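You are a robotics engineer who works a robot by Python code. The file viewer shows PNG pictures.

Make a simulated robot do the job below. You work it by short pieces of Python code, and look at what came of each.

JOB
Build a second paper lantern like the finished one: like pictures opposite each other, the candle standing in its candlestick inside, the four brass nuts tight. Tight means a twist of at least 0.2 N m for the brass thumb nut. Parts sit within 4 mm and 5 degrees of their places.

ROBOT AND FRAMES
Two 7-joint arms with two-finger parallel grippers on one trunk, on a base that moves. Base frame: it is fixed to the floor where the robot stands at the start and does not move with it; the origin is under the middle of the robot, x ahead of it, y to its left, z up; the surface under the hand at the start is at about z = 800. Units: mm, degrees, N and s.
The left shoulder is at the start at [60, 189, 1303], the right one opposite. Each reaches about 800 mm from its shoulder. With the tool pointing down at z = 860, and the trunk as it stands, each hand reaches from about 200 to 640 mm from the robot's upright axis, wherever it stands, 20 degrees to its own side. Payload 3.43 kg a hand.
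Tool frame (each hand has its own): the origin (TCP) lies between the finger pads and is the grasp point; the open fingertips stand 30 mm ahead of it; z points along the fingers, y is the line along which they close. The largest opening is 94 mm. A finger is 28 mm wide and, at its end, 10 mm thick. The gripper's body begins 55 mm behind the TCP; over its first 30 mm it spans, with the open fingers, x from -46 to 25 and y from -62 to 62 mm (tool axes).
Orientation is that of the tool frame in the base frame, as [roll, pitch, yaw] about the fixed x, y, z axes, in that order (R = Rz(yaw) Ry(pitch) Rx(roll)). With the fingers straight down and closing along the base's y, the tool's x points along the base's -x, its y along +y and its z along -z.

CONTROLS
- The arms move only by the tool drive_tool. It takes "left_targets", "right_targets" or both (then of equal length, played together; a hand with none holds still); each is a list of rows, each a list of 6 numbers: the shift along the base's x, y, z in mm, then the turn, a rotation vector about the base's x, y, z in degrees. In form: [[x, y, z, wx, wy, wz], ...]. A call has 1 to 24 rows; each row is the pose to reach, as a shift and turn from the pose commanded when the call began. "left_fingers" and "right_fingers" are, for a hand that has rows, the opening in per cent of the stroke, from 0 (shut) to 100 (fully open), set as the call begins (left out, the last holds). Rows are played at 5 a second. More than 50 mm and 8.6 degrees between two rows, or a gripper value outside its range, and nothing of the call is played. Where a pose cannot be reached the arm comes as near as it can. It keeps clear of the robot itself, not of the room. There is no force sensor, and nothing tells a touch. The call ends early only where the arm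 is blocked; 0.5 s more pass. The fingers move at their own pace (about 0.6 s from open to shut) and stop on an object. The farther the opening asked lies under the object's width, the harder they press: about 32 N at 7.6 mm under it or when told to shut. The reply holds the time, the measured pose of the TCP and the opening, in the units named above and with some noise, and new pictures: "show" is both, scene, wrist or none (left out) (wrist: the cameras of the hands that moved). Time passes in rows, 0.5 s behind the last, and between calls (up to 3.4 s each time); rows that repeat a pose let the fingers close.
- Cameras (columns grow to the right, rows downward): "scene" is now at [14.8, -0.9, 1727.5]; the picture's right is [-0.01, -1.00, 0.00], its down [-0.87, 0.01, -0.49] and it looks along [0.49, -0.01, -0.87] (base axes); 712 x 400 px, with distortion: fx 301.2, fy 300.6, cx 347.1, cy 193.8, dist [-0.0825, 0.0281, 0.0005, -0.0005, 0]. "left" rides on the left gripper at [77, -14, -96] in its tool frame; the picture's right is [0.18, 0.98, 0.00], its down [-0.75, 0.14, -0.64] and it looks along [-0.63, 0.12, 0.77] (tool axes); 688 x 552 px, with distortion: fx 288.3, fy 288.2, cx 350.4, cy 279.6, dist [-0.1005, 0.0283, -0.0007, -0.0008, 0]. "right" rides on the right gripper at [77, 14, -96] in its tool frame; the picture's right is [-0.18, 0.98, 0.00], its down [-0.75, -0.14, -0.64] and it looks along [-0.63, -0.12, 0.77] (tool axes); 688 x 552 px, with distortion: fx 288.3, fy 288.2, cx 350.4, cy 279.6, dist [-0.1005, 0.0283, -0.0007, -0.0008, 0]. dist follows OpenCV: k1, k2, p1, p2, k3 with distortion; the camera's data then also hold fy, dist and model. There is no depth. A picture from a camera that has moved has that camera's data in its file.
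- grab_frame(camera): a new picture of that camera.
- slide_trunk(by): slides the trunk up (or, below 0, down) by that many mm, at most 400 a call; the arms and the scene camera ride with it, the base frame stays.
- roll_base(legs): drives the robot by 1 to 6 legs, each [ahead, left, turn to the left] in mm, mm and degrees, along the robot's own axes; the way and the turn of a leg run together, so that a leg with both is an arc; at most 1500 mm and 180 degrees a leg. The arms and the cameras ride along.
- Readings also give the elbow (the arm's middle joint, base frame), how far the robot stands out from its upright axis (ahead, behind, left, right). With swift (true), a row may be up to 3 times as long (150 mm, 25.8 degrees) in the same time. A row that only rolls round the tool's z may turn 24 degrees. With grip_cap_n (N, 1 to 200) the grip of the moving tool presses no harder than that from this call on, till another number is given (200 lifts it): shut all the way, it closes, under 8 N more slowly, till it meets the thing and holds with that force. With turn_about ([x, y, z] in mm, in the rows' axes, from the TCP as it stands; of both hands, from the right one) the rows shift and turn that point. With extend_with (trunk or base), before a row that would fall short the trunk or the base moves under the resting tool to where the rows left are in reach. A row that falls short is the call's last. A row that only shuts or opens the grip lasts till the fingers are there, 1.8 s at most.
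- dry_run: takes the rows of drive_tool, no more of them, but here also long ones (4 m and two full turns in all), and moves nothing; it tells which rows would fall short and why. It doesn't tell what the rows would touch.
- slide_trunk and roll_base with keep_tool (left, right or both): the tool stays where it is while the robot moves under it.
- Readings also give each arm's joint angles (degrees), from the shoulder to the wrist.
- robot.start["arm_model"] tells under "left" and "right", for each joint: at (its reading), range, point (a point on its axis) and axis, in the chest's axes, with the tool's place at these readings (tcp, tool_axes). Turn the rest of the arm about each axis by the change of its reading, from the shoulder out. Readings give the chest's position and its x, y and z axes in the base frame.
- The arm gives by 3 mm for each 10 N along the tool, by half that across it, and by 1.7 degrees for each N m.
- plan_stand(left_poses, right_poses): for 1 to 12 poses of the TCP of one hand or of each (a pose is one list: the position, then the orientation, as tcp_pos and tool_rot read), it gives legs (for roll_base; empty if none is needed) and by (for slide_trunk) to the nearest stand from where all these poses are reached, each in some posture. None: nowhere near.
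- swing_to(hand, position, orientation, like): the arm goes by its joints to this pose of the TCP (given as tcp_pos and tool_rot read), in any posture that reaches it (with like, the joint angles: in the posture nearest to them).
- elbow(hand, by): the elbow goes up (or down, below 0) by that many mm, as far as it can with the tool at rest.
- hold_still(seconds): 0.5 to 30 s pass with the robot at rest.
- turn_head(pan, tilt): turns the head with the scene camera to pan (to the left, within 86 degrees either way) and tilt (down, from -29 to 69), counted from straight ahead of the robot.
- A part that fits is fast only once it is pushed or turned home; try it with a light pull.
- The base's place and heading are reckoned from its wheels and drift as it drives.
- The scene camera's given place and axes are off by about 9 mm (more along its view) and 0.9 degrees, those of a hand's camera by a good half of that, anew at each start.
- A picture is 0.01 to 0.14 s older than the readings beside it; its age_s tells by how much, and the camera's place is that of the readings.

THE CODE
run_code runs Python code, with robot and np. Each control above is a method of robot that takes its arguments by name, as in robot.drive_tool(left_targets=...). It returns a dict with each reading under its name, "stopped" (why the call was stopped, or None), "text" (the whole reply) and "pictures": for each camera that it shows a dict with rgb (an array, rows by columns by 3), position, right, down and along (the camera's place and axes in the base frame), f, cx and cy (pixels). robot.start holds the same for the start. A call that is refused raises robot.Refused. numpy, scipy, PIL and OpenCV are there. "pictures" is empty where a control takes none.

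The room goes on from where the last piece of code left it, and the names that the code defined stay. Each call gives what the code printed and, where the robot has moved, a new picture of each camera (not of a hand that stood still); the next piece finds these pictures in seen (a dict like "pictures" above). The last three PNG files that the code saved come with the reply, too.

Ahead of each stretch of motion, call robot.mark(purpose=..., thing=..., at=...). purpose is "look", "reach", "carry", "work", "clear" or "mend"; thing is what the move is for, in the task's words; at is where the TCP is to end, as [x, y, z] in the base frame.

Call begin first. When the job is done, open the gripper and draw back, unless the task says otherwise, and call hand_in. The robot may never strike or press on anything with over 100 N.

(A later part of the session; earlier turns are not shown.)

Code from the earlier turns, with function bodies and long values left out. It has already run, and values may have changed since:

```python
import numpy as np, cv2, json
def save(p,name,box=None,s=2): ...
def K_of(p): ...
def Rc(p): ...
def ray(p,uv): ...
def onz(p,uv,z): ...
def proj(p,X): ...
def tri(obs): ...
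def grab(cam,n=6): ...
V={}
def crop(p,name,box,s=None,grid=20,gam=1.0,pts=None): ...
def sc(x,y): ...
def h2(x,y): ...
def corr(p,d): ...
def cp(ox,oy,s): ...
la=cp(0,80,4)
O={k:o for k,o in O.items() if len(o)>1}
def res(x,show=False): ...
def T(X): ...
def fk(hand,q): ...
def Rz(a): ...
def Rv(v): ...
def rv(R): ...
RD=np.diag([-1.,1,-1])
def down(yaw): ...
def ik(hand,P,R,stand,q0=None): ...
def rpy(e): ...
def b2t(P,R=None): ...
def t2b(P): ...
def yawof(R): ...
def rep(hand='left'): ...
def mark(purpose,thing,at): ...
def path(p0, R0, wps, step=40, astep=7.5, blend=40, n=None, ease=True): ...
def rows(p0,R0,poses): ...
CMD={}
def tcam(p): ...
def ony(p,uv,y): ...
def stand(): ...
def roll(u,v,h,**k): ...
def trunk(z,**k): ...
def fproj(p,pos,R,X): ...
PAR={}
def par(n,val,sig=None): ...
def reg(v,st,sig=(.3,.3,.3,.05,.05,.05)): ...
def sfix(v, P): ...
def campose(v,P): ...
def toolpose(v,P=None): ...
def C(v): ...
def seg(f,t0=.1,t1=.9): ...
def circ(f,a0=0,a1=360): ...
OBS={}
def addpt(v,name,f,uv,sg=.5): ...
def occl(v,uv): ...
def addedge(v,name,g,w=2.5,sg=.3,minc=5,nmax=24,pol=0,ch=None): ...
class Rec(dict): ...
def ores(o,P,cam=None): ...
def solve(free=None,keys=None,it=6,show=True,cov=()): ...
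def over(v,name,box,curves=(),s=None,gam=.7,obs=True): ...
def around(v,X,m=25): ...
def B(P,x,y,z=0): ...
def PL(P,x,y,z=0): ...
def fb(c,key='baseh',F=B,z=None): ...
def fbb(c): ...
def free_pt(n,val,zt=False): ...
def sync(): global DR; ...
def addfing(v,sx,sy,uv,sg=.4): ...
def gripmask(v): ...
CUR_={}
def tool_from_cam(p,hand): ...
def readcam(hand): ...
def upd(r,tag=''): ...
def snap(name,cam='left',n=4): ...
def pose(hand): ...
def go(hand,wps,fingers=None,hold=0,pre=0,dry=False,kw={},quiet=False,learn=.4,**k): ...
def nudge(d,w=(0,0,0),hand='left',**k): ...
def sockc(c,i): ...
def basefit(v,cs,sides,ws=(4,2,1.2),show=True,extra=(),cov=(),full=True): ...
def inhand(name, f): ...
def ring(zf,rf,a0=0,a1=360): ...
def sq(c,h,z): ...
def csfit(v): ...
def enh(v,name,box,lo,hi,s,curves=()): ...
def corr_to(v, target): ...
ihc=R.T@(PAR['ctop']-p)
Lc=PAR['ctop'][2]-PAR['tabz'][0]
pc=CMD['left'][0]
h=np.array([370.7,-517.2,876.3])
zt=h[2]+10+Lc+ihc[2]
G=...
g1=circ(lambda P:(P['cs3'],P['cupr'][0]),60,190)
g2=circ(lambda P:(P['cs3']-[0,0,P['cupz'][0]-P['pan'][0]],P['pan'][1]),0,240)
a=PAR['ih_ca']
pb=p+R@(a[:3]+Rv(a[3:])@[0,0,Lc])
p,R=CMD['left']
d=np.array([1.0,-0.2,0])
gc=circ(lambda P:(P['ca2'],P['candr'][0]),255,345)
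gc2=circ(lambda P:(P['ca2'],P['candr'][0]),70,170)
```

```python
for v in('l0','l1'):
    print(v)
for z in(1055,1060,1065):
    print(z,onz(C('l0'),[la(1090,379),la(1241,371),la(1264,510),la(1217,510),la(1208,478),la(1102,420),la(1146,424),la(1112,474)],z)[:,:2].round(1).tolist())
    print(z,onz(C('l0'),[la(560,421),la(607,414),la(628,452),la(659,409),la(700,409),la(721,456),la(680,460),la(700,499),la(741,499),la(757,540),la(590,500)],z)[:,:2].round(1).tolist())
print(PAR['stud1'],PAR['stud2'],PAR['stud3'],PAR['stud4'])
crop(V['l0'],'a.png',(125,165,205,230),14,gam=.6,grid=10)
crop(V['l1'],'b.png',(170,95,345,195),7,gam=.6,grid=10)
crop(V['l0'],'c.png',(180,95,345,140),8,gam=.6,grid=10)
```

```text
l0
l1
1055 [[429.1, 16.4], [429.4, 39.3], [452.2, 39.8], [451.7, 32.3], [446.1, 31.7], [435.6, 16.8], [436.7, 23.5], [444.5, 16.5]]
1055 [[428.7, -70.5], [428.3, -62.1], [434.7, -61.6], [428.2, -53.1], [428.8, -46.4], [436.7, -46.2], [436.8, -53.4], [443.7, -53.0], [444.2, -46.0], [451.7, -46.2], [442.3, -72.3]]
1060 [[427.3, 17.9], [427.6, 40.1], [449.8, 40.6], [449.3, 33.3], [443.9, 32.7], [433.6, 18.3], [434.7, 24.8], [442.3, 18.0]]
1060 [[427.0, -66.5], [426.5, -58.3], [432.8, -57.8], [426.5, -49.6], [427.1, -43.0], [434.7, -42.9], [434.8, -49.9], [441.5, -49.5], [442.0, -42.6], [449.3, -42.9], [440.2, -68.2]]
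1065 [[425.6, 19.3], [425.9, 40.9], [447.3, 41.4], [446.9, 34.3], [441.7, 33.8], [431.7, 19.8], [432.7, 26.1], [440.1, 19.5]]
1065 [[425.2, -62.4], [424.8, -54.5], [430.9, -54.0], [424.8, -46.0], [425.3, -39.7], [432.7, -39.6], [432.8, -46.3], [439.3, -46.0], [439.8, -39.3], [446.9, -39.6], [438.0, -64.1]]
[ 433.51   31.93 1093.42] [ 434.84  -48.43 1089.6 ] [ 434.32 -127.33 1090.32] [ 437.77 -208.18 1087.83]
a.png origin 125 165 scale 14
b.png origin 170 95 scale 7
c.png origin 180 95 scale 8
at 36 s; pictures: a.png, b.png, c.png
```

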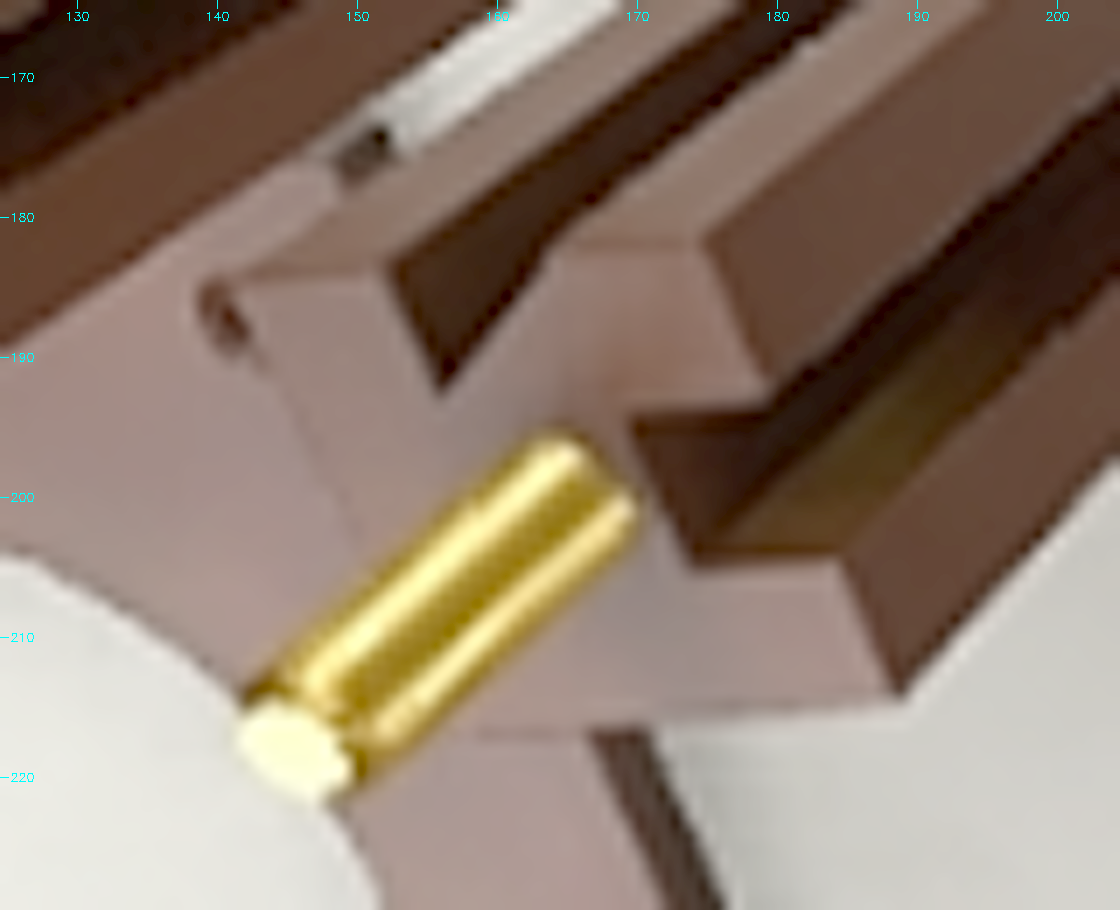

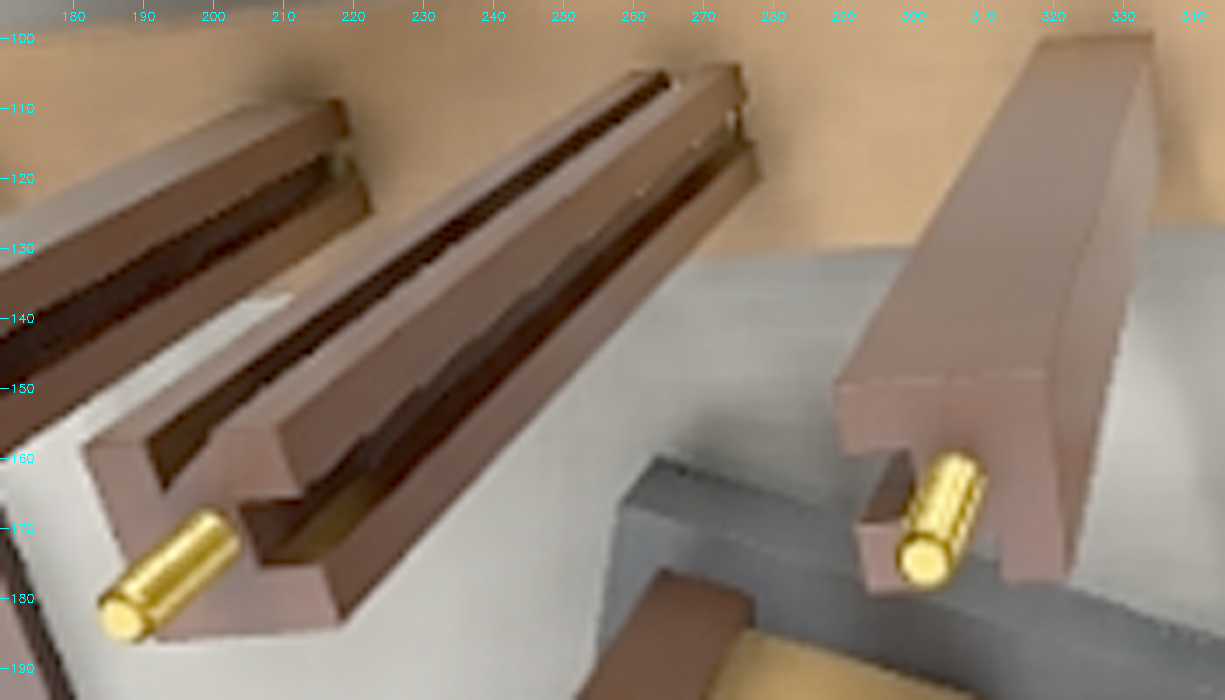

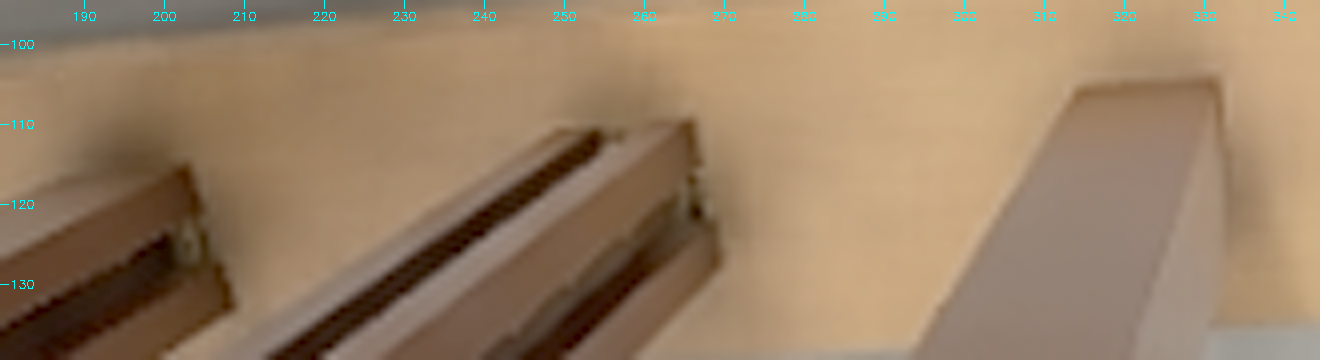

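```python
st=stand();print(st)
for P,y in [([438,-208,1135],-90),([438,-208,1060],-90),([441,-587,1110],-90),([301,-587,1110],-90),([301,-447,1070],-90),([434,32,1135],90),([434,-48,1135],-90),([434,-48,1135],-180),([441,-447,1110],-90)]:
    print(P,y,[(z,)+ik('left',P,down(y),st+(z,)) for z in(1250,1320)])
p,R=CMD['left']
go('left',[(p+[0,0,70],R),([420,-330,1135],down(-80)),([438,-208,1135],down(-90)),([438,-208,1060],down(-90))],dry=True)
```

```text
(np.float64(77.77849221421344), np.float64(-333.77729144546726), np.float64(-44.9329823862194))
[438, -208, 1135] -90 [(1250, np.float64(0.0), array([  55.,  -13.,   22.,  141.,   -0.,   30., -100.])), (1320, np.float64(0.0), array([  55.,   -3.,   33.,  139.,   -0.,   11., -100.]))]
[438, -208, 1060] -90 [(1250, np.float64(0.0), array([  55.,   -2.,   34.,  138.,   -0.,   10., -100.])), (1320, np.float64(0.0), array([  55.,   22.,   30.,  139.,    0.,  -11., -101.]))]
[441, -587, 1110] -90 [(1250, np.float64(0.0), array([-16.,  21.,  21.,  97.,   0.,  42., -29.])), (1320, np.float64(0.0), array([-16.,  28.,  25.,  95.,   0.,  32., -29.]))]
[301, -587, 1110] -90 [(1250, np.float64(0.0), array([-37.,  14.,  23., 107.,   0.,  37.,  -8.])), (1320, np.float64(0.0), array([-37.,  21.,  29., 105.,   0.,  26.,  -8.]))]
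[301, -447, 1070] -90 [(1250, np.float64(0.0), array([-32.,  -1.,  32., 134.,   0.,  15., -13.])), (1320, np.float64(0.0), array([-32.,  22.,  27., 137.,  -0.,  -5., -13.]))]
[434, 32, 1135] 90 [(1250, np.float64(0.0), array([101.,   8.,  22., 111.,  -0.,  39.,  34.])), (1320, np.float64(0.0), array([101.,  15.,  28., 110.,  -0.,  27.,  34.]))]
[434, -48, 1135] -90 [(1250, np.float64(0.0), array([  92.,   -2.,   23.,  125.,   -0.,   34., -137.])), (1320, np.float64(0.0), array([  92.,    7.,   31.,  123.,   -0.,   20., -137.]))]
[434, -48, 1135] -180 [(1250, np.float64(0.0), array([ 92.,  -2.,  23., 125.,  -0.,  34., 133.])), (1320, np.float64(0.0), array([ 92.,   7.,  31., 123.,  -0.,  20., 133.]))]
[441, -447, 1110] -90 [(1250, np.float64(0.0), array([ -3.,   3.,  25., 122.,   0.,  30., -43.])), (1320, np.float64(0.0), array([ -3.,  12.,  33., 119.,   0.,  17., -43.]))]
every row is in reach 15
at 36 s; pictures: scene
```

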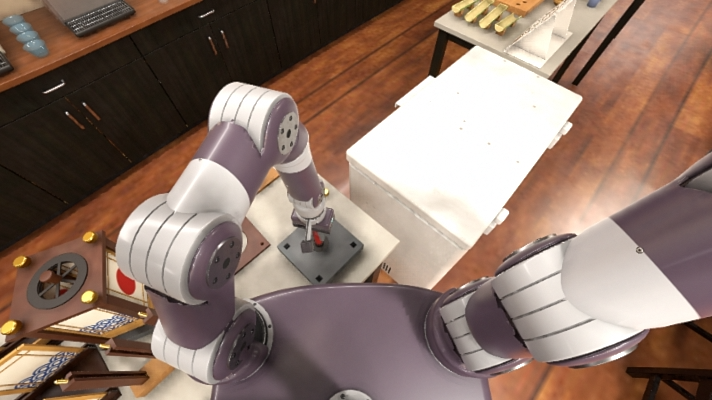

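```python
sync();p,R=CMD['left']
mark('clear','candle',p+[0,0,70])
go('left',[(p+[0,0,4],R)],fingers=55,n=1,hold=1,learn=0,quiet=True)
mark('reach','post',[436,-208,1060])
go('left',[(p+[0,0,85],R),([425,-320,1135],down(-82)),([436,-208,1132],down(-90))],step=42,blend=30)
snap('l18');crop(V['l18'],'a.png',(280,120,440,300),6,gam=.6,grid=10)
```

```text
left t=40.2 pos [ 435.7  -207.65 1133.34] yaw -89.78 zaxis [ 0.   -0.09] w 52.2 q [55.6, -15.8, 26.7, 138.3, 0.2, 30.8, -100.6] chest z 1250.8
   off cmd [-0.3   0.35  1.34] [-0.09 -0.    0.22]
a.png origin 280 120 scale 6
at 40 s; pictures: scene, left, a.png
```

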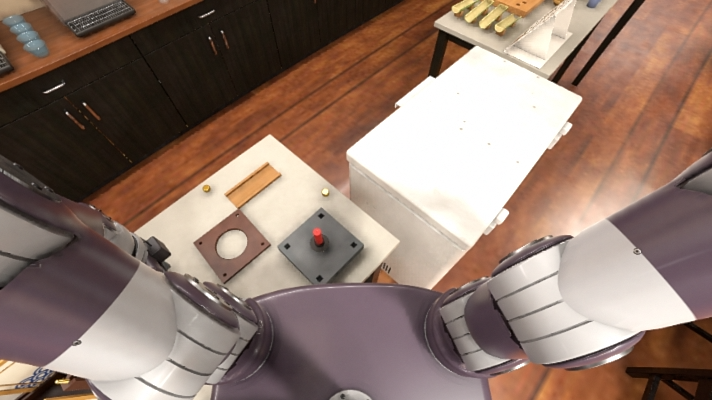

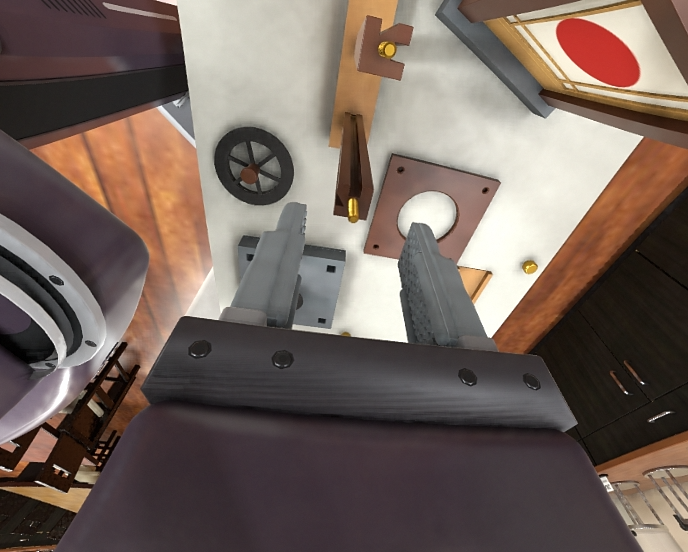

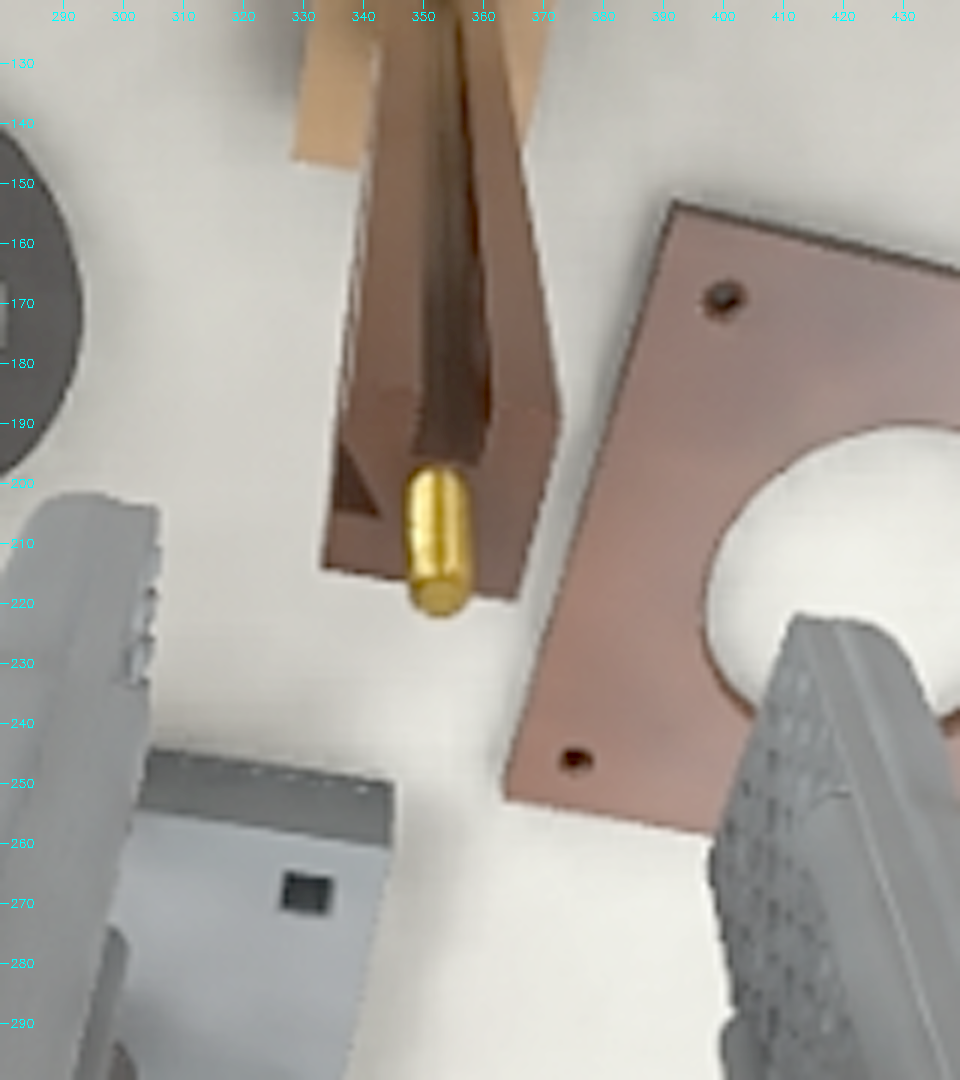

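```python
par('pdim',[11,3.75,4.6]);par('plen',[238.]);par('studl',[23.])
def ppoly(P):
    a,g,b=P['pdim'];return np.array([(-a,-a),(a,-a),(a,-g),(b,-g),(b,g),(a,g),(a,a),(g,a),(g,b),(-g,b),(-g,a),(-a,a)])
def pframe(name):
    def F(P,v=None):
        a=P[name];return a[:3],Rv([a[3],a[4],0])@Rz(a[5])
    return F
def hframe(name):  # part held in the hand; part z points up, so it is flipped in the tool frame
    def F(P,v):
        p,R=toolpose(v,P);a=P[name];return p+R@a[:3],R@RD@Rv([a[3],a[4],0])@Rz(a[5])
    return F
def lseg(F,f,t0=.12,t1=.88):
    def g(P,t,v=None):
        o,R=F(P,v);a,b=f(P);a=np.array(a,float);b=np.array(b,float);return o+(a+np.outer(t0+(t1-t0)*t,b-a))@R.T
    return g
def lring(F,zf,rf,a0=0,a1=360):
    def g(P,t,v=None):
        o,R=F(P,v);return o+ring(zf,rf,a0,a1)(P,t)@R.T
    return g
def postcurves(F,v,top=True,vert=(.03,.97),bottom=False,grooves=True):
    o,R=F(PAR,v);c=R.T@(campose(v,PAR)[0]-o);a=PAR['pdim'][0];out={}
    if top and c[2]>0:
        for i in range(12): out['t%d'%i]=lseg(F,lambda P,i=i:(np.r_[ppoly(P)[i],0],np.r_[ppoly(P)[(i+1)%12],0]),.15,.85)
    vis={'+x':c[0]>a,'-x':c[0]<-a,'+y':c[1]>a,'-y':c[1]<-a}
    cs={0:('-x','-y'),1:('+x','-y'),6:('+x','+y'),11:('-x','+y')}
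    if grooves: cs.update({2:('+x',),5:('+x',),7:('+y',),10:('+y',)})
    if vert:
        for i,fs in cs.items():
            if any(vis[f] for f in fs): out['v%d'%i]=lseg(F,lambda P,i=i:(np.r_[ppoly(P)[i],0],np.r_[ppoly(P)[i],-P['plen'][0]]),*vert)
    if bottom:
        for f,prs in {'-y':[(0,1)],'+x':[(1,2),(5,6)],'+y':[(6,7),(10,11)],'-x':[(11,0)]}.items():
            if vis[f] and (abs(c[0 if f[1]=='x' else 1])-a)>25:
                for i,j in prs: out['b%d'%i]=lseg(F,lambda P,i=i,j=j:(np.r_[ppoly(P)[i],-P['plen'][0]],np.r_[ppoly(P)[j],-P['plen'][0]]),.2,.8)
    return out
def studmask(v,F):
    o,R=F(PAR,v);X=np.vstack([o+ring(lambda P:z,lambda P:3.6)(PAR,np.linspace(0,1,12))@R.T for z in(0,PAR['studl'][0]+1)])
    m=np.zeros_like(V[v]['mask']);cv2.fillConvexPoly(m,cv2.convexHull(proj(C(v),X).round().astype(np.int32)),1);return m
def postedges(v,name,F,w,**k):
    for key in[q for q in OBS if q[0]==v and q[1].startswith(name+':')]: del OBS[key]
    keep=V[v]['mask'];V[v]['mask']=keep|studmask(v,F);cs=postcurves(F,v,**k)
    for n,g in cs.items(): addedge(v,name+':'+n,g,w=w,minc=3,nmax=16)
    V[v]['mask']=keep;return list(cs.values())
def studtip(v,name,F,uv,sg=.4):
    def g(P,t,v=None):
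        o,R=F(P,v);X=o+R@[0,0,P['studl'][0]];return np.array([X,X])
    OBS[(v,name+'tip')]=(v,g,np.zeros(2),np.array([uv,uv],float),np.eye(2),sg)
for i,y in zip((1,2,3,4),(-90,90,0,90)):
    s_=PAR['stud%d'%i];par('post%d'%i,[s_[0],s_[1],1066.5,0,0,y],[30,30,30,.7,.7,2])
    for v,uv in O['stud%d'%i].items(): OBS.pop((v,'stud%d'%i),0);studtip(v,'post%d'%i,pframe('post%d'%i),uv,.7)
crop(V['l18'],'b.png',(345,5,425,90),11,gam=.7,grid=10)
studtip('l18','post4',pframe('post4'),cp(280,120,6)(440,596));studtip('l18','post3',pframe('post3'),(386.5,49.3),.7)
studtip('l1','post1',pframe('post1'),cp(170,95,7)(925,562));studtip('l1','post2',pframe('post2'),cp(170,95,7)(122,620))
for k in['pNLNR','pNRFR','pFRFL','pFLNL','bFRFL']: addedge('l18',k,CUR_[k],w=3)
solve(show=['l0','l1','l18'],it=4,cov=['post1','post2','post3','post4'])
over('l18','a.png',(320,5,425,230),sum([list(postcurves(pframe('post%d'%i),'l18').values()) for i in(3,4)],[]),s=4)
over('l0','c.png',(0,90,345,235),sum([list(postcurves(pframe('post%d'%i),'l0').values()) for i in(1,2,3)],[]),s=4)
```

```text
b.png origin 345 5 scale 11
l1 10 mad 0.15 [ 0.26  0.36  0.16 -0.05 -0.01 -0.04] []
l0 30 mad 0.17 [-0.63 -0.55  0.05  0.02 -0.   -0.01] [('fing-11', 0.6)]
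l18 98 mad 0.22 [-0.04 -1.44  0.89 -0.16  0.05 -0.06] []
post1 [ 434.09   30.7  1068.15    0.      0.    -90.  ] +- [ 1.65  0.94 15.25  0.7   0.7   2.  ]
post2 [ 434.54  -48.99 1066.13    0.     -0.     90.  ] +- [ 0.69  0.69 15.03  0.7   0.7   2.  ]
post3 [ 434.39 -128.92 1065.77    0.      0.      0.  ] +- [ 0.72  0.77 15.04  0.7   0.7   2.  ]
post4 [ 435.16 -207.61 1065.95   -0.     -0.     90.  ] +- [ 0.78  0.87 15.05  0.7   0.7   2.  ]
a.png origin 320 5 scale 4
c.png origin 0 90 scale 4
at 40 s; pictures: b.png, a.png, c.png
```

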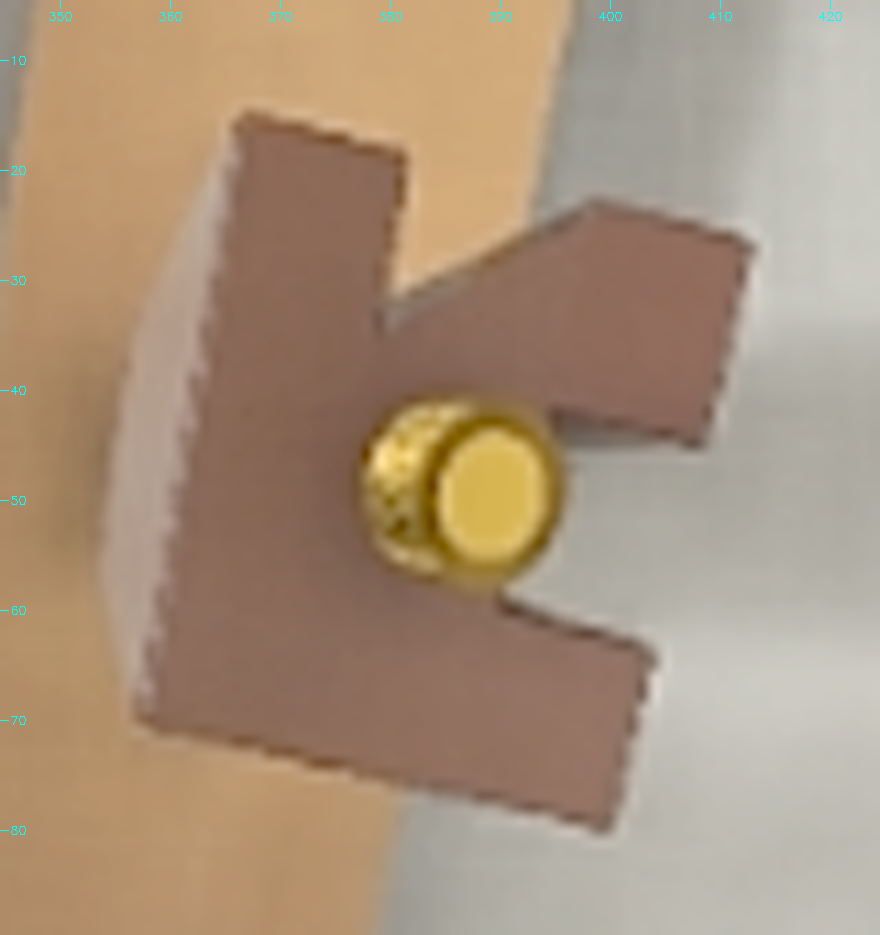

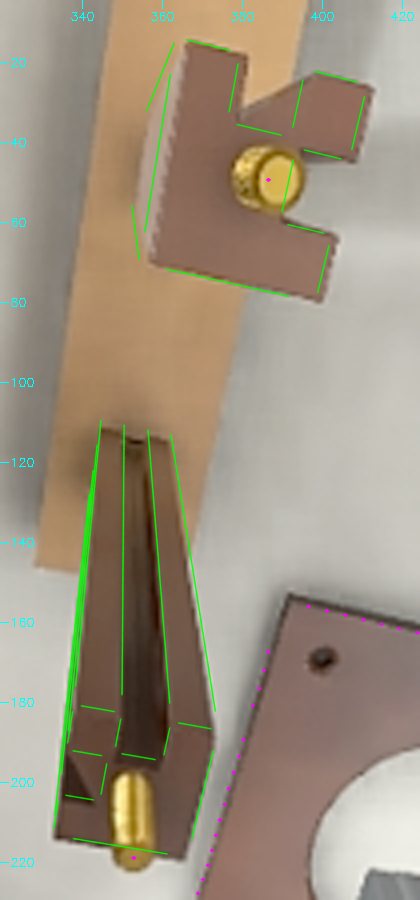

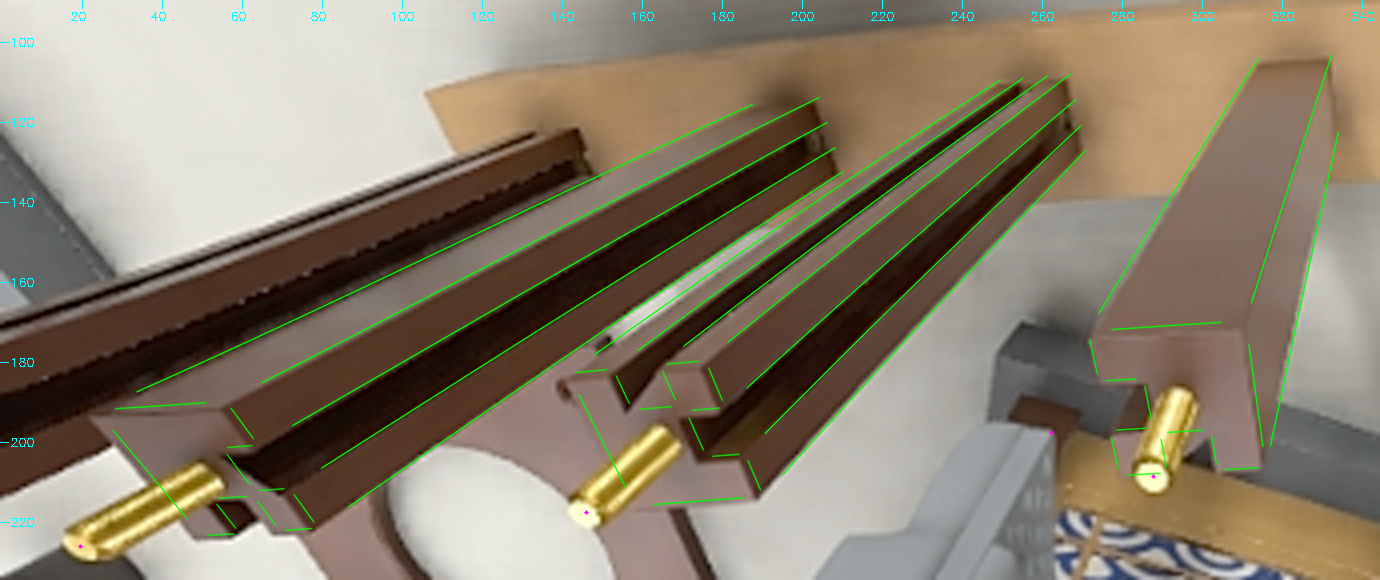

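```python
studtip('l18','post3',pframe('post3'),(388.8,49.0),.4)
_pc=postcurves
def postcurves(F,v,**k):
    o=_pc(F,v,**k);o.pop('t7',0);o.pop('t8',0);return o
PAR['plen'][:]=225;PAR['studl'][:]=21
for i in(1,2,3,4): PAR['post%d'%i][2]+=2
solve(show=False,it=2,free=lambda n:n[:4]=='post' or n[:2]=='v_')
for w in(3,2,1.2):
    for v,ii in dict(l18=(3,4),l0=(1,2,3),l1=(1,2,3)).items():
        for i in ii: postedges(v,'post%d'%i,pframe('post%d'%i),w,bottom=True,vert=None if (v,i)==('l18',3) else (.03,.97))
    solve(show=['l0','l1','l18'] if w<2 else False,it=3,cov=['cal_left','st_1','post1','post2','post3','post4','pdim','plen','studl'] if w<2 else [])
over('l18','a.png',(320,5,425,230),sum([list(postcurves(pframe('post%d'%i),'l18',bottom=True).values()) for i in(3,4)],[]),s=4,obs=False)
over('l0','c.png',(0,90,345,235),sum([list(postcurves(pframe('post%d'%i),'l0',bottom=True).values()) for i in(1,2,3)],[]),s=4,obs=False)
crop(V['r0'],'b.png',(380,210,445,360),7,gam=.5,grid=10)
```

```text
l1 358 mad 0.11 [ 0.64  0.43  0.41 -0.09  0.04 -0.06] [('post2:t4', 0.5)]
l0 416 mad 0.13 [-0.97 -0.57  0.2   0.05 -0.03  0.01] [('post2:t4', -0.1), ('post3:t4', 0.9), ('post3:b11', 0.8)]
l18 298 mad 0.25 [-0.11 -1.53  0.58 -0.17  0.03 -0.06] []
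cal_left [-2.42  0.12 -3.67 -0.64 -0.25  0.19] +- [0.14 0.34 0.77 0.03 0.04 0.05]
st_1 [2.96 4.4  0.45] +- [0.66 0.74 0.08]
post1 [ 435.81   29.78 1065.63    0.13    0.01  -90.19] +- [0.55 0.39 1.02 0.06 0.07 0.16]
post2 [ 434.68  -49.16 1067.99   -0.25   -0.23   89.25] +- [0.54 0.48 0.92 0.09 0.07 0.12]
post3 [ 434.84 -129.18 1067.08   -0.41   -0.21    0.  ] +- [0.55 0.61 0.87 0.13 0.07 0.12]
post4 [ 434.14 -207.27 1069.     -0.56   -0.32   91.02] +- [0.57 0.8  1.   0.09 0.06 0.16]
pdim [ 10.81   3.66 -77.49] +- [0.03 0.03 0.33]
plen [233.84] +- [1.36]
studl [21.83] +- [0.26]
a.png origin 320 5 scale 4
c.png origin 0 90 scale 4
b.png origin 380 210 scale 7
at 40 s; pictures: a.png, c.png, b.png
```

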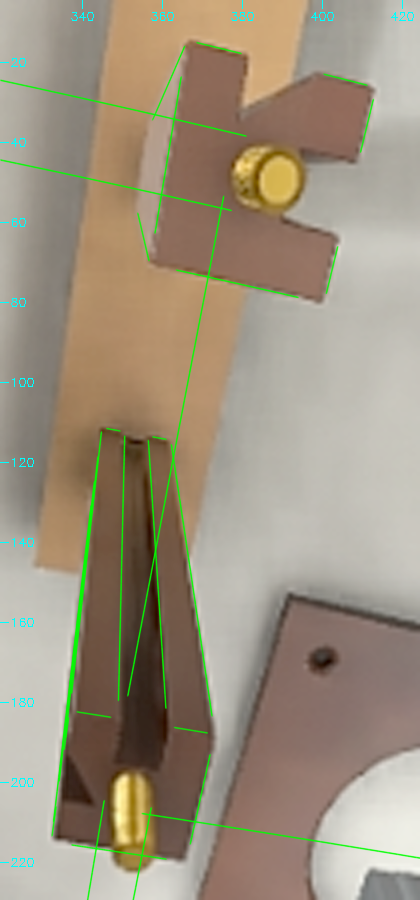

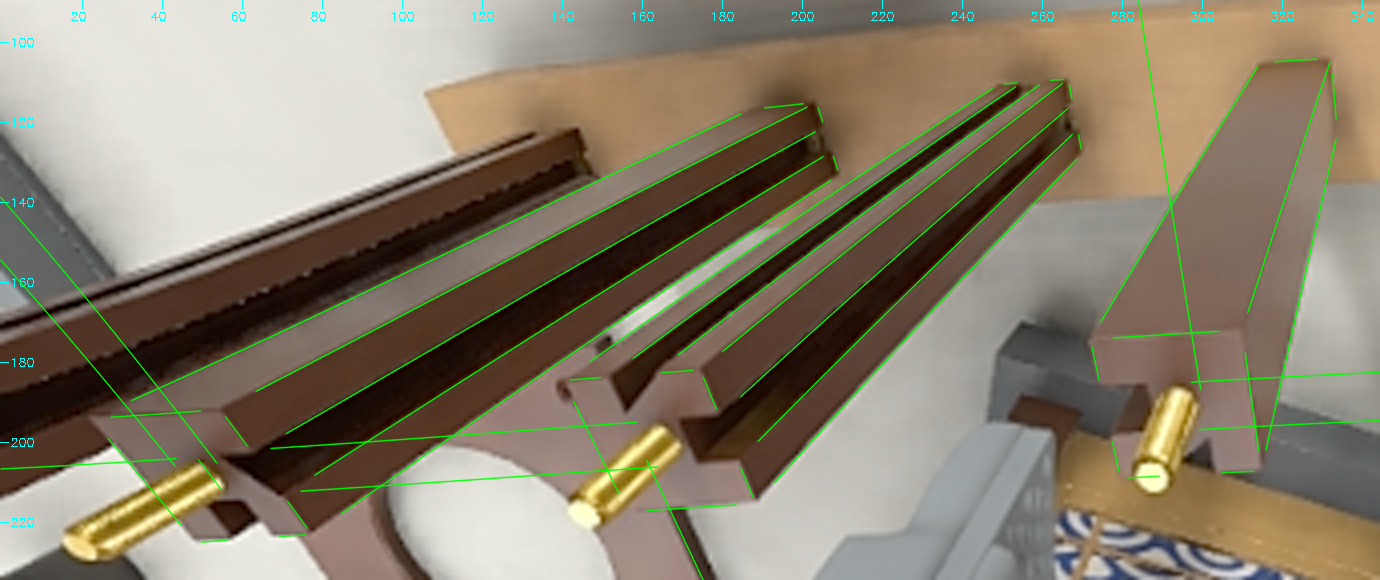

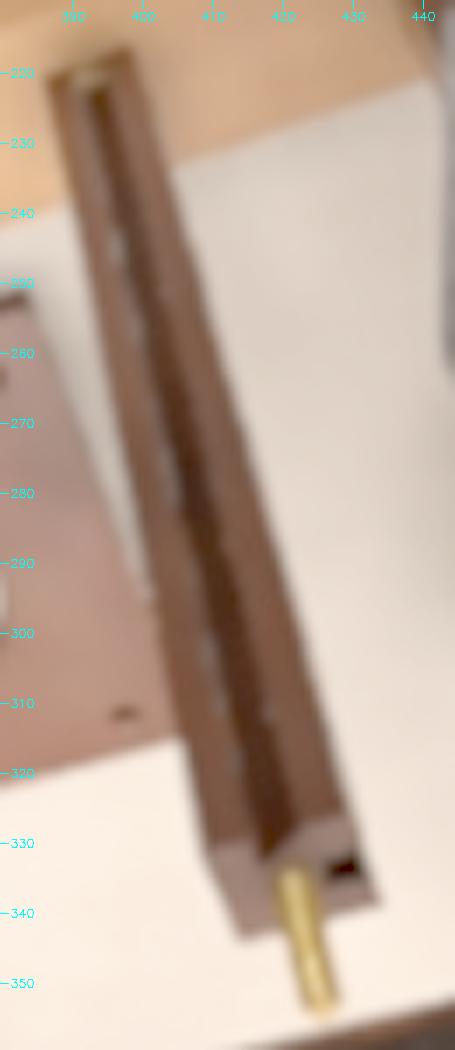

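```python
par('pdim',[10.85,3.7,4.5],[.3,.3,.3])
for w in(2,1.2):
    for v,ii in dict(l18=(3,4),l0=(1,2,3),l1=(1,2,3)).items():
        for i in ii: postedges(v,'post%d'%i,pframe('post%d'%i),w,bottom=(v,i)!=('l18',3),vert=None if (v,i)==('l18',3) else (.03,.97))
    solve(show=['l0','l1','l18'] if w<2 else False,it=3,cov=['cal_left','st_1','base','basez','post1','post2','post3','post4','pdim','plen','studl'] if w<2 else [])
over('l18','a.png',(320,5,425,230),sum([list(postcurves(pframe('post%d'%i),'l18',bottom=True).values()) for i in(3,4)],[]),s=4,obs=False)
print(toolpose('l18')[0],CMD['left'][0]);sync()
```

```text
l1 361 mad 0.09 [ 0.6   0.46  0.24 -0.09  0.03 -0.05] [('post2:t10', -0.7)]
l0 429 mad 0.11 [-0.91 -0.58  0.06  0.06 -0.03 -0.  ] [('post3:b11', 0.8)]
l18 308 mad 0.24 [-0.13 -1.49  0.85 -0.16  0.04 -0.05] [('post4:t6', -1.0)]
cal_left [-2.42  0.13 -3.67 -0.64 -0.25  0.19] +- [0.14 0.34 0.77 0.03 0.04 0.05]
st_1 [2.96 4.5  0.46] +- [0.66 0.74 0.08]
base [ 371.54 -518.03   -0.01] +- [0.72 0.64 0.09]
basez [834.91] +- [0.76]
post1 [ 435.6    29.98 1066.      0.11    0.    -90.47] +- [0.55 0.39 1.01 0.06 0.07 0.2 ]
post2 [ 434.8   -49.08 1067.83   -0.18   -0.18   90.14] +- [0.54 0.48 0.92 0.09 0.07 0.19]
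post3 [ 434.74 -128.96 1067.16   -0.31   -0.2    -0.01] +- [0.55 0.6  0.86 0.13 0.07 0.14]
post4 [ 434.33 -207.64 1068.35   -0.42   -0.16   90.44] +- [0.57 0.77 0.98 0.09 0.06 0.27]
pdim [10.8   3.66  4.14] +- [0.03 0.02 0.14]
plen [232.8] +- [1.34]
studl [21.79] +- [0.25]
a.png origin 320 5 scale 4
[ 435.94 -209.46 1133.55] [ 435.88 -207.86 1132.54]
at 40 s; pictures: a.png
```

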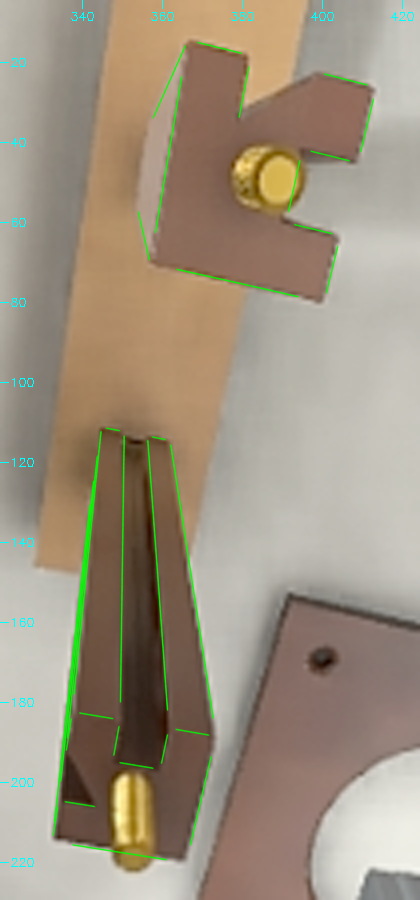

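```python
a=PAR['post4']
go('left',[(corr_to('l18',[a[0],a[1],1060]),down(-90))],step=28,learn=0)
snap('l19');F=pframe('post4')
for k in['pNLNR','pNRFR','pFRFL','pFLNL','bFRFL']: addedge('l19',k,CUR_[k],w=3)
solve(free=lambda n:n=='v_l19',keys=lambda k:k[0]=='l19',show=False)
for w in(3,1.2):
    cs=postedges('l19','post4',F,w,bottom=True);postedges('l19','post3',pframe('post3'),w+1,vert=None)
    solve(show=['l19'] if w<2 else False,it=2,cov=['post4','pdim','plen'] if w<2 else [])
p,R=toolpose('l19');print(p,'post in tool',R.T@(PAR['post4'][:3]-p))
over('l19','a.png',(290,110,420,335),cs,s=4,obs=False)
```

```text
left t=41.7 pos [ 436.25 -207.17 1058.06] yaw -89.88 zaxis [-0.02 -0.1 ] w 52.2 q [56.2, -4.3, 38.6, 135.3, 0.8, 10.4, -101.7] chest z 1252.8
   off cmd [ 1.45 -0.95 -0.93] [-0.1   0.02  0.12]
l19 312 mad 0.28 [ 0.32 -1.25  1.28 -0.11  0.08 -0.05] [('pNLNR', -1.1), ('post4:t2', 0.9), ('post4:t5', 0.9), ('post4:t6', -1.1), ('post4:v7', -0.0), ('post3:t2', -0.8), ('post3:t4', -0.8)]
post4 [ 434.38 -208.22 1067.5    -0.43   -0.19   90.49] +- [0.54 0.67 0.78 0.07 0.04 0.15]
pdim [10.83  3.6   4.17] +- [0.03 0.02 0.14]
plen [233.45] +- [1.13]
[ 436.39 -208.58 1058.71] post in tool [ 0.32 -2.02 -8.79]
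a.png origin 290 110 scale 4
at 42 s; pictures: scene, left, a.png
```

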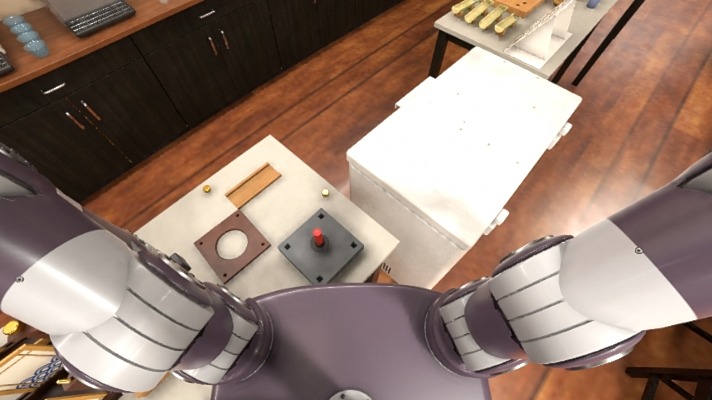

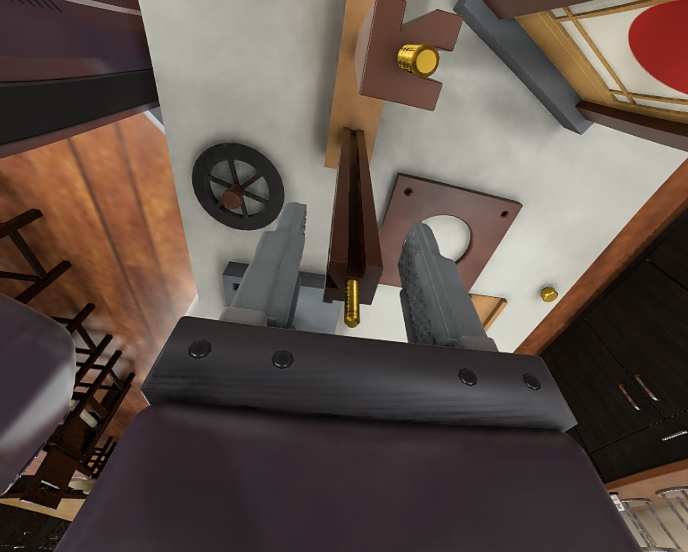

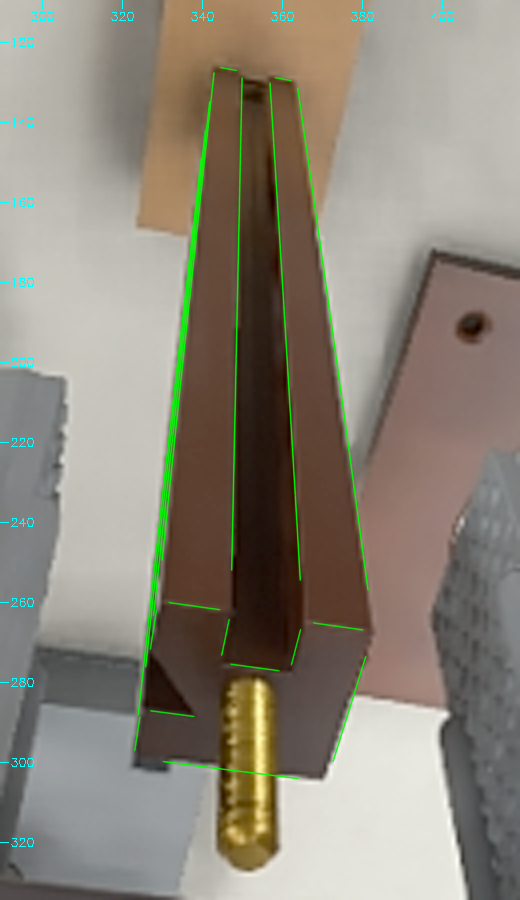

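```python
sync();s=fb('FR','pitch')(PAR);print(s)
nudge([-2,0.3,0],fingers=0,n=1,hold=3,kw=dict(grip_cap_n=32))
p,R=CMD['left']
mark('carry','post',[s[0],s[1],1060])
go('left',[(p+[0,0,45],R),(p+[2,-60,62],R),([s[0],s[1]+40,1118],R),([s[0],s[1],1098],R)],step=36,blend=16)
snap('l20');crop(V['l20'],'a.png',(300,90,410,200),8,gam=.6,grid=10)
```

```text
[ 441.8  -588.62  834.88]
left t=42.7 pos [ 433.94 -207.72 1059.24] yaw -89.82 zaxis [-0.    0.13] w 25.6 q [56.0, -4.5, 38.5, 135.9, -0.4, 10.2, -100.3] chest z 1252.8
   off cmd [ 1.06 -1.34  0.25] [0.13 0.   0.17]
left t=46.6 pos [ 440.92 -589.93 1097.92] yaw -89.85 zaxis [-0.07  0.12] w 25.6 q [-15.9, 22.7, 20.9, 97.0, 0.0, 39.4, -28.7] chest z 1254.0
   off cmd [-0.88 -1.31 -0.08] [0.12 0.07 0.14]
a.png origin 300 90 scale 8
at 47 s; pictures: scene, left, a.png
```

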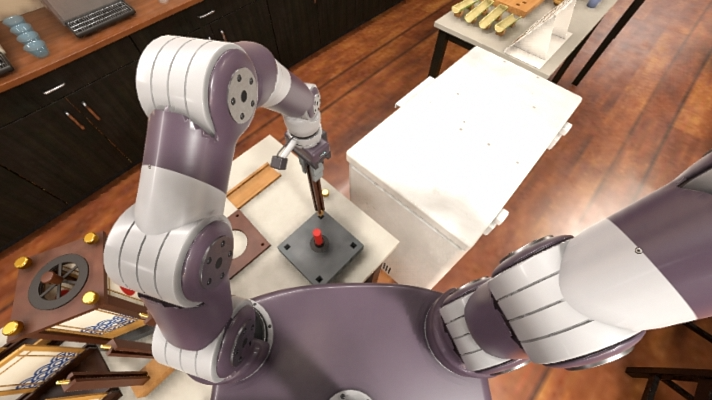

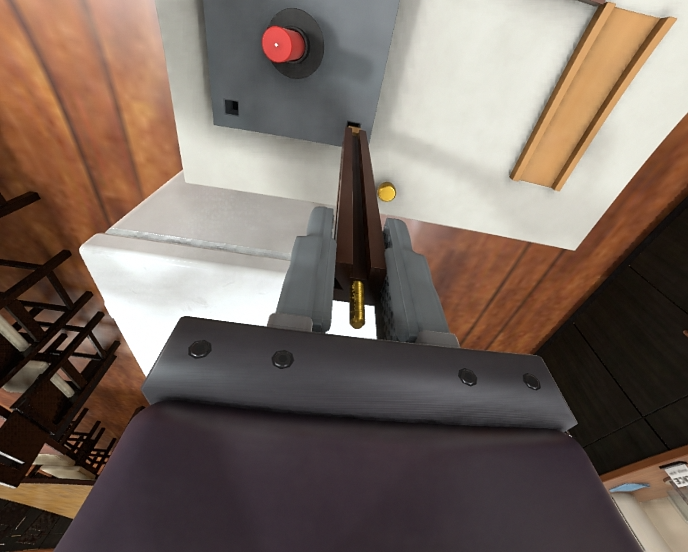

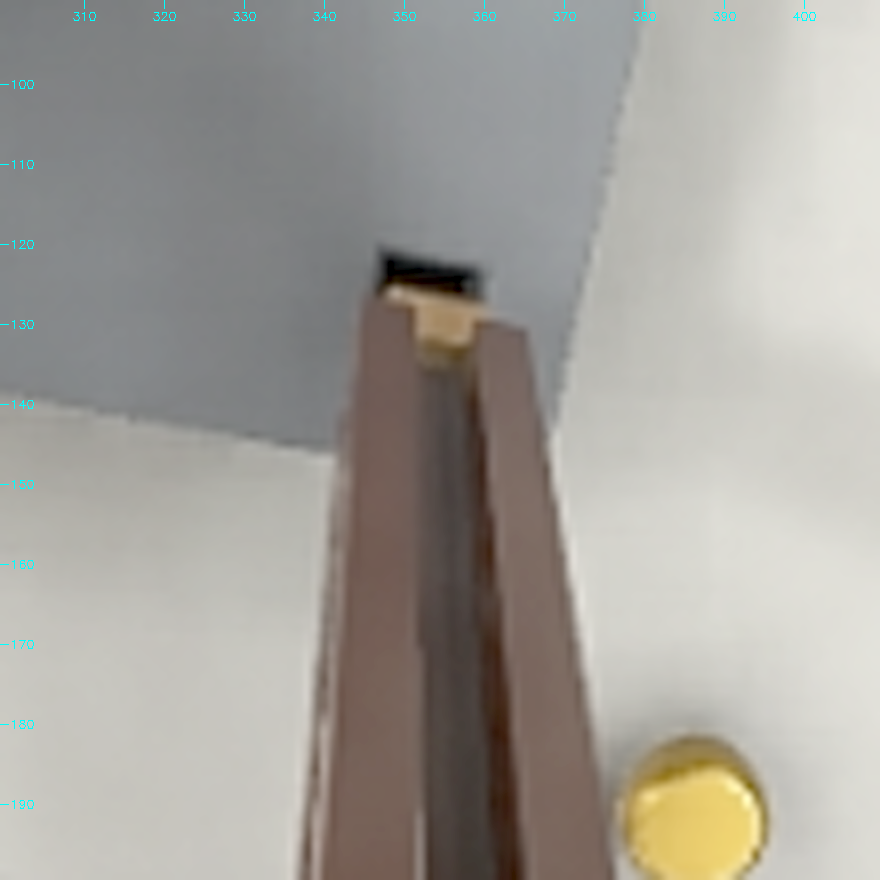

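```python
CUR_['pan3']=circ(lambda P:(P['cs4']-[0,0,P['cupz'][0]-P['pan'][0]],P['pan'][1]),-100,100);par('cs4',[371.1,-517.5,875.5])
def bodymask(v,F):
    o,R=F(PAR,v);X=np.array([o+R@[x,y,z] for x in(-13,13) for y in(-13,13) for z in(0,-PAR['plen'][0]-20)])
    m=np.zeros_like(V[v]['mask']);cv2.fillConvexPoly(m,cv2.convexHull(proj(C(v),X).round().astype(np.int32)),1);return cv2.dilate(m,np.ones((3,3),np.uint8))
p,R=toolpose('l19');a=PAR['post4'];zi=(R.T@(a[:3]-p))[2]
par('ih4',[0,0,zi,0,0,180],[1,.5,.2,1,1,.5]);H=hframe('ih4')
print(H(PAR,'l20')[1].round(2))
keep=V['l20']['mask'];V['l20']['mask']=keep|bodymask('l20',H)
basefit('l20',['NR'],['bNLNR','bNRFR','bFRFL'],full=False);V['l20']['mask']=keep
par('tenon',[6.9,25.],[.5,2])
def tenoncurves(F,v):
    o,R=F(PAR,v);c=R.T@(campose(v,PAR)[0]-o);i=np.argmax(np.abs(c[:2]));n=np.zeros(3);n[i]=np.sign(c[i]);e=np.cross([0,0,1],n)
    return {'tb':lseg(F,lambda P:[P['tenon'][0]*(n+s_*e)-[0,0,P['plen'][0]+P['tenon'][1]] for s_ in(-1,1)],.2,.8)}
for w in(4,2,1.2):
    cs=postedges('l20','ih4',H,w,bottom=True,vert=(.25,.97))
    solve(free=lambda n:n=='ih4',keys=lambda k:k[0]=='l20',show=w<2,cov=['ih4'] if w<2 else [])
def tenonpos(H,v):
    o,R=H(PAR,v);return o+R@[0,0,-PAR['plen'][0]-PAR['tenon'][1]],R
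tp,Rp=tenonpos(H,'l20');print('tenon',tp,'socket',fb('FR','pitch')(PAR),'tilt',np.degrees(Rp[:2,2]),'yaw',rv(Rp)[2])
over('l20','a.png',(335,110,380,150),cs+list(tenoncurves(H,'l20').values())+[CUR_['sFR%d'%i] for i in range(4)],s=20,obs=False)
over('l20','b.png',(310,190,410,335),cs,s=6,obs=True,gam=.5)
```

```text
[[-0. -1.  0.]
 [ 1. -0. -0.]
 [ 0.  0.  1.]]
l20 61 mad 0.14 [ 0.97  0.35  0.54  0.04 -0.04  0.04] []
l20 170 mad 0.24 [ 0.97  0.35  0.54  0.04 -0.04  0.04] [('ih4:t3', 0.9), ('ih4:v7', 1.0)]
ih4 [ -0.18   0.16  -8.58   0.1    0.27 179.67] +- [0.16 0.14 0.18 0.05 0.05 0.27]
tenon [ 441.64 -588.4   848.04] socket [ 441.8  -588.62  834.88] tilt [-0.03 -0.38] yaw 89.7877781992568
a.png origin 335 110 scale 20
b.png origin 310 190 scale 6
at 47 s; pictures: a.png, b.png
```

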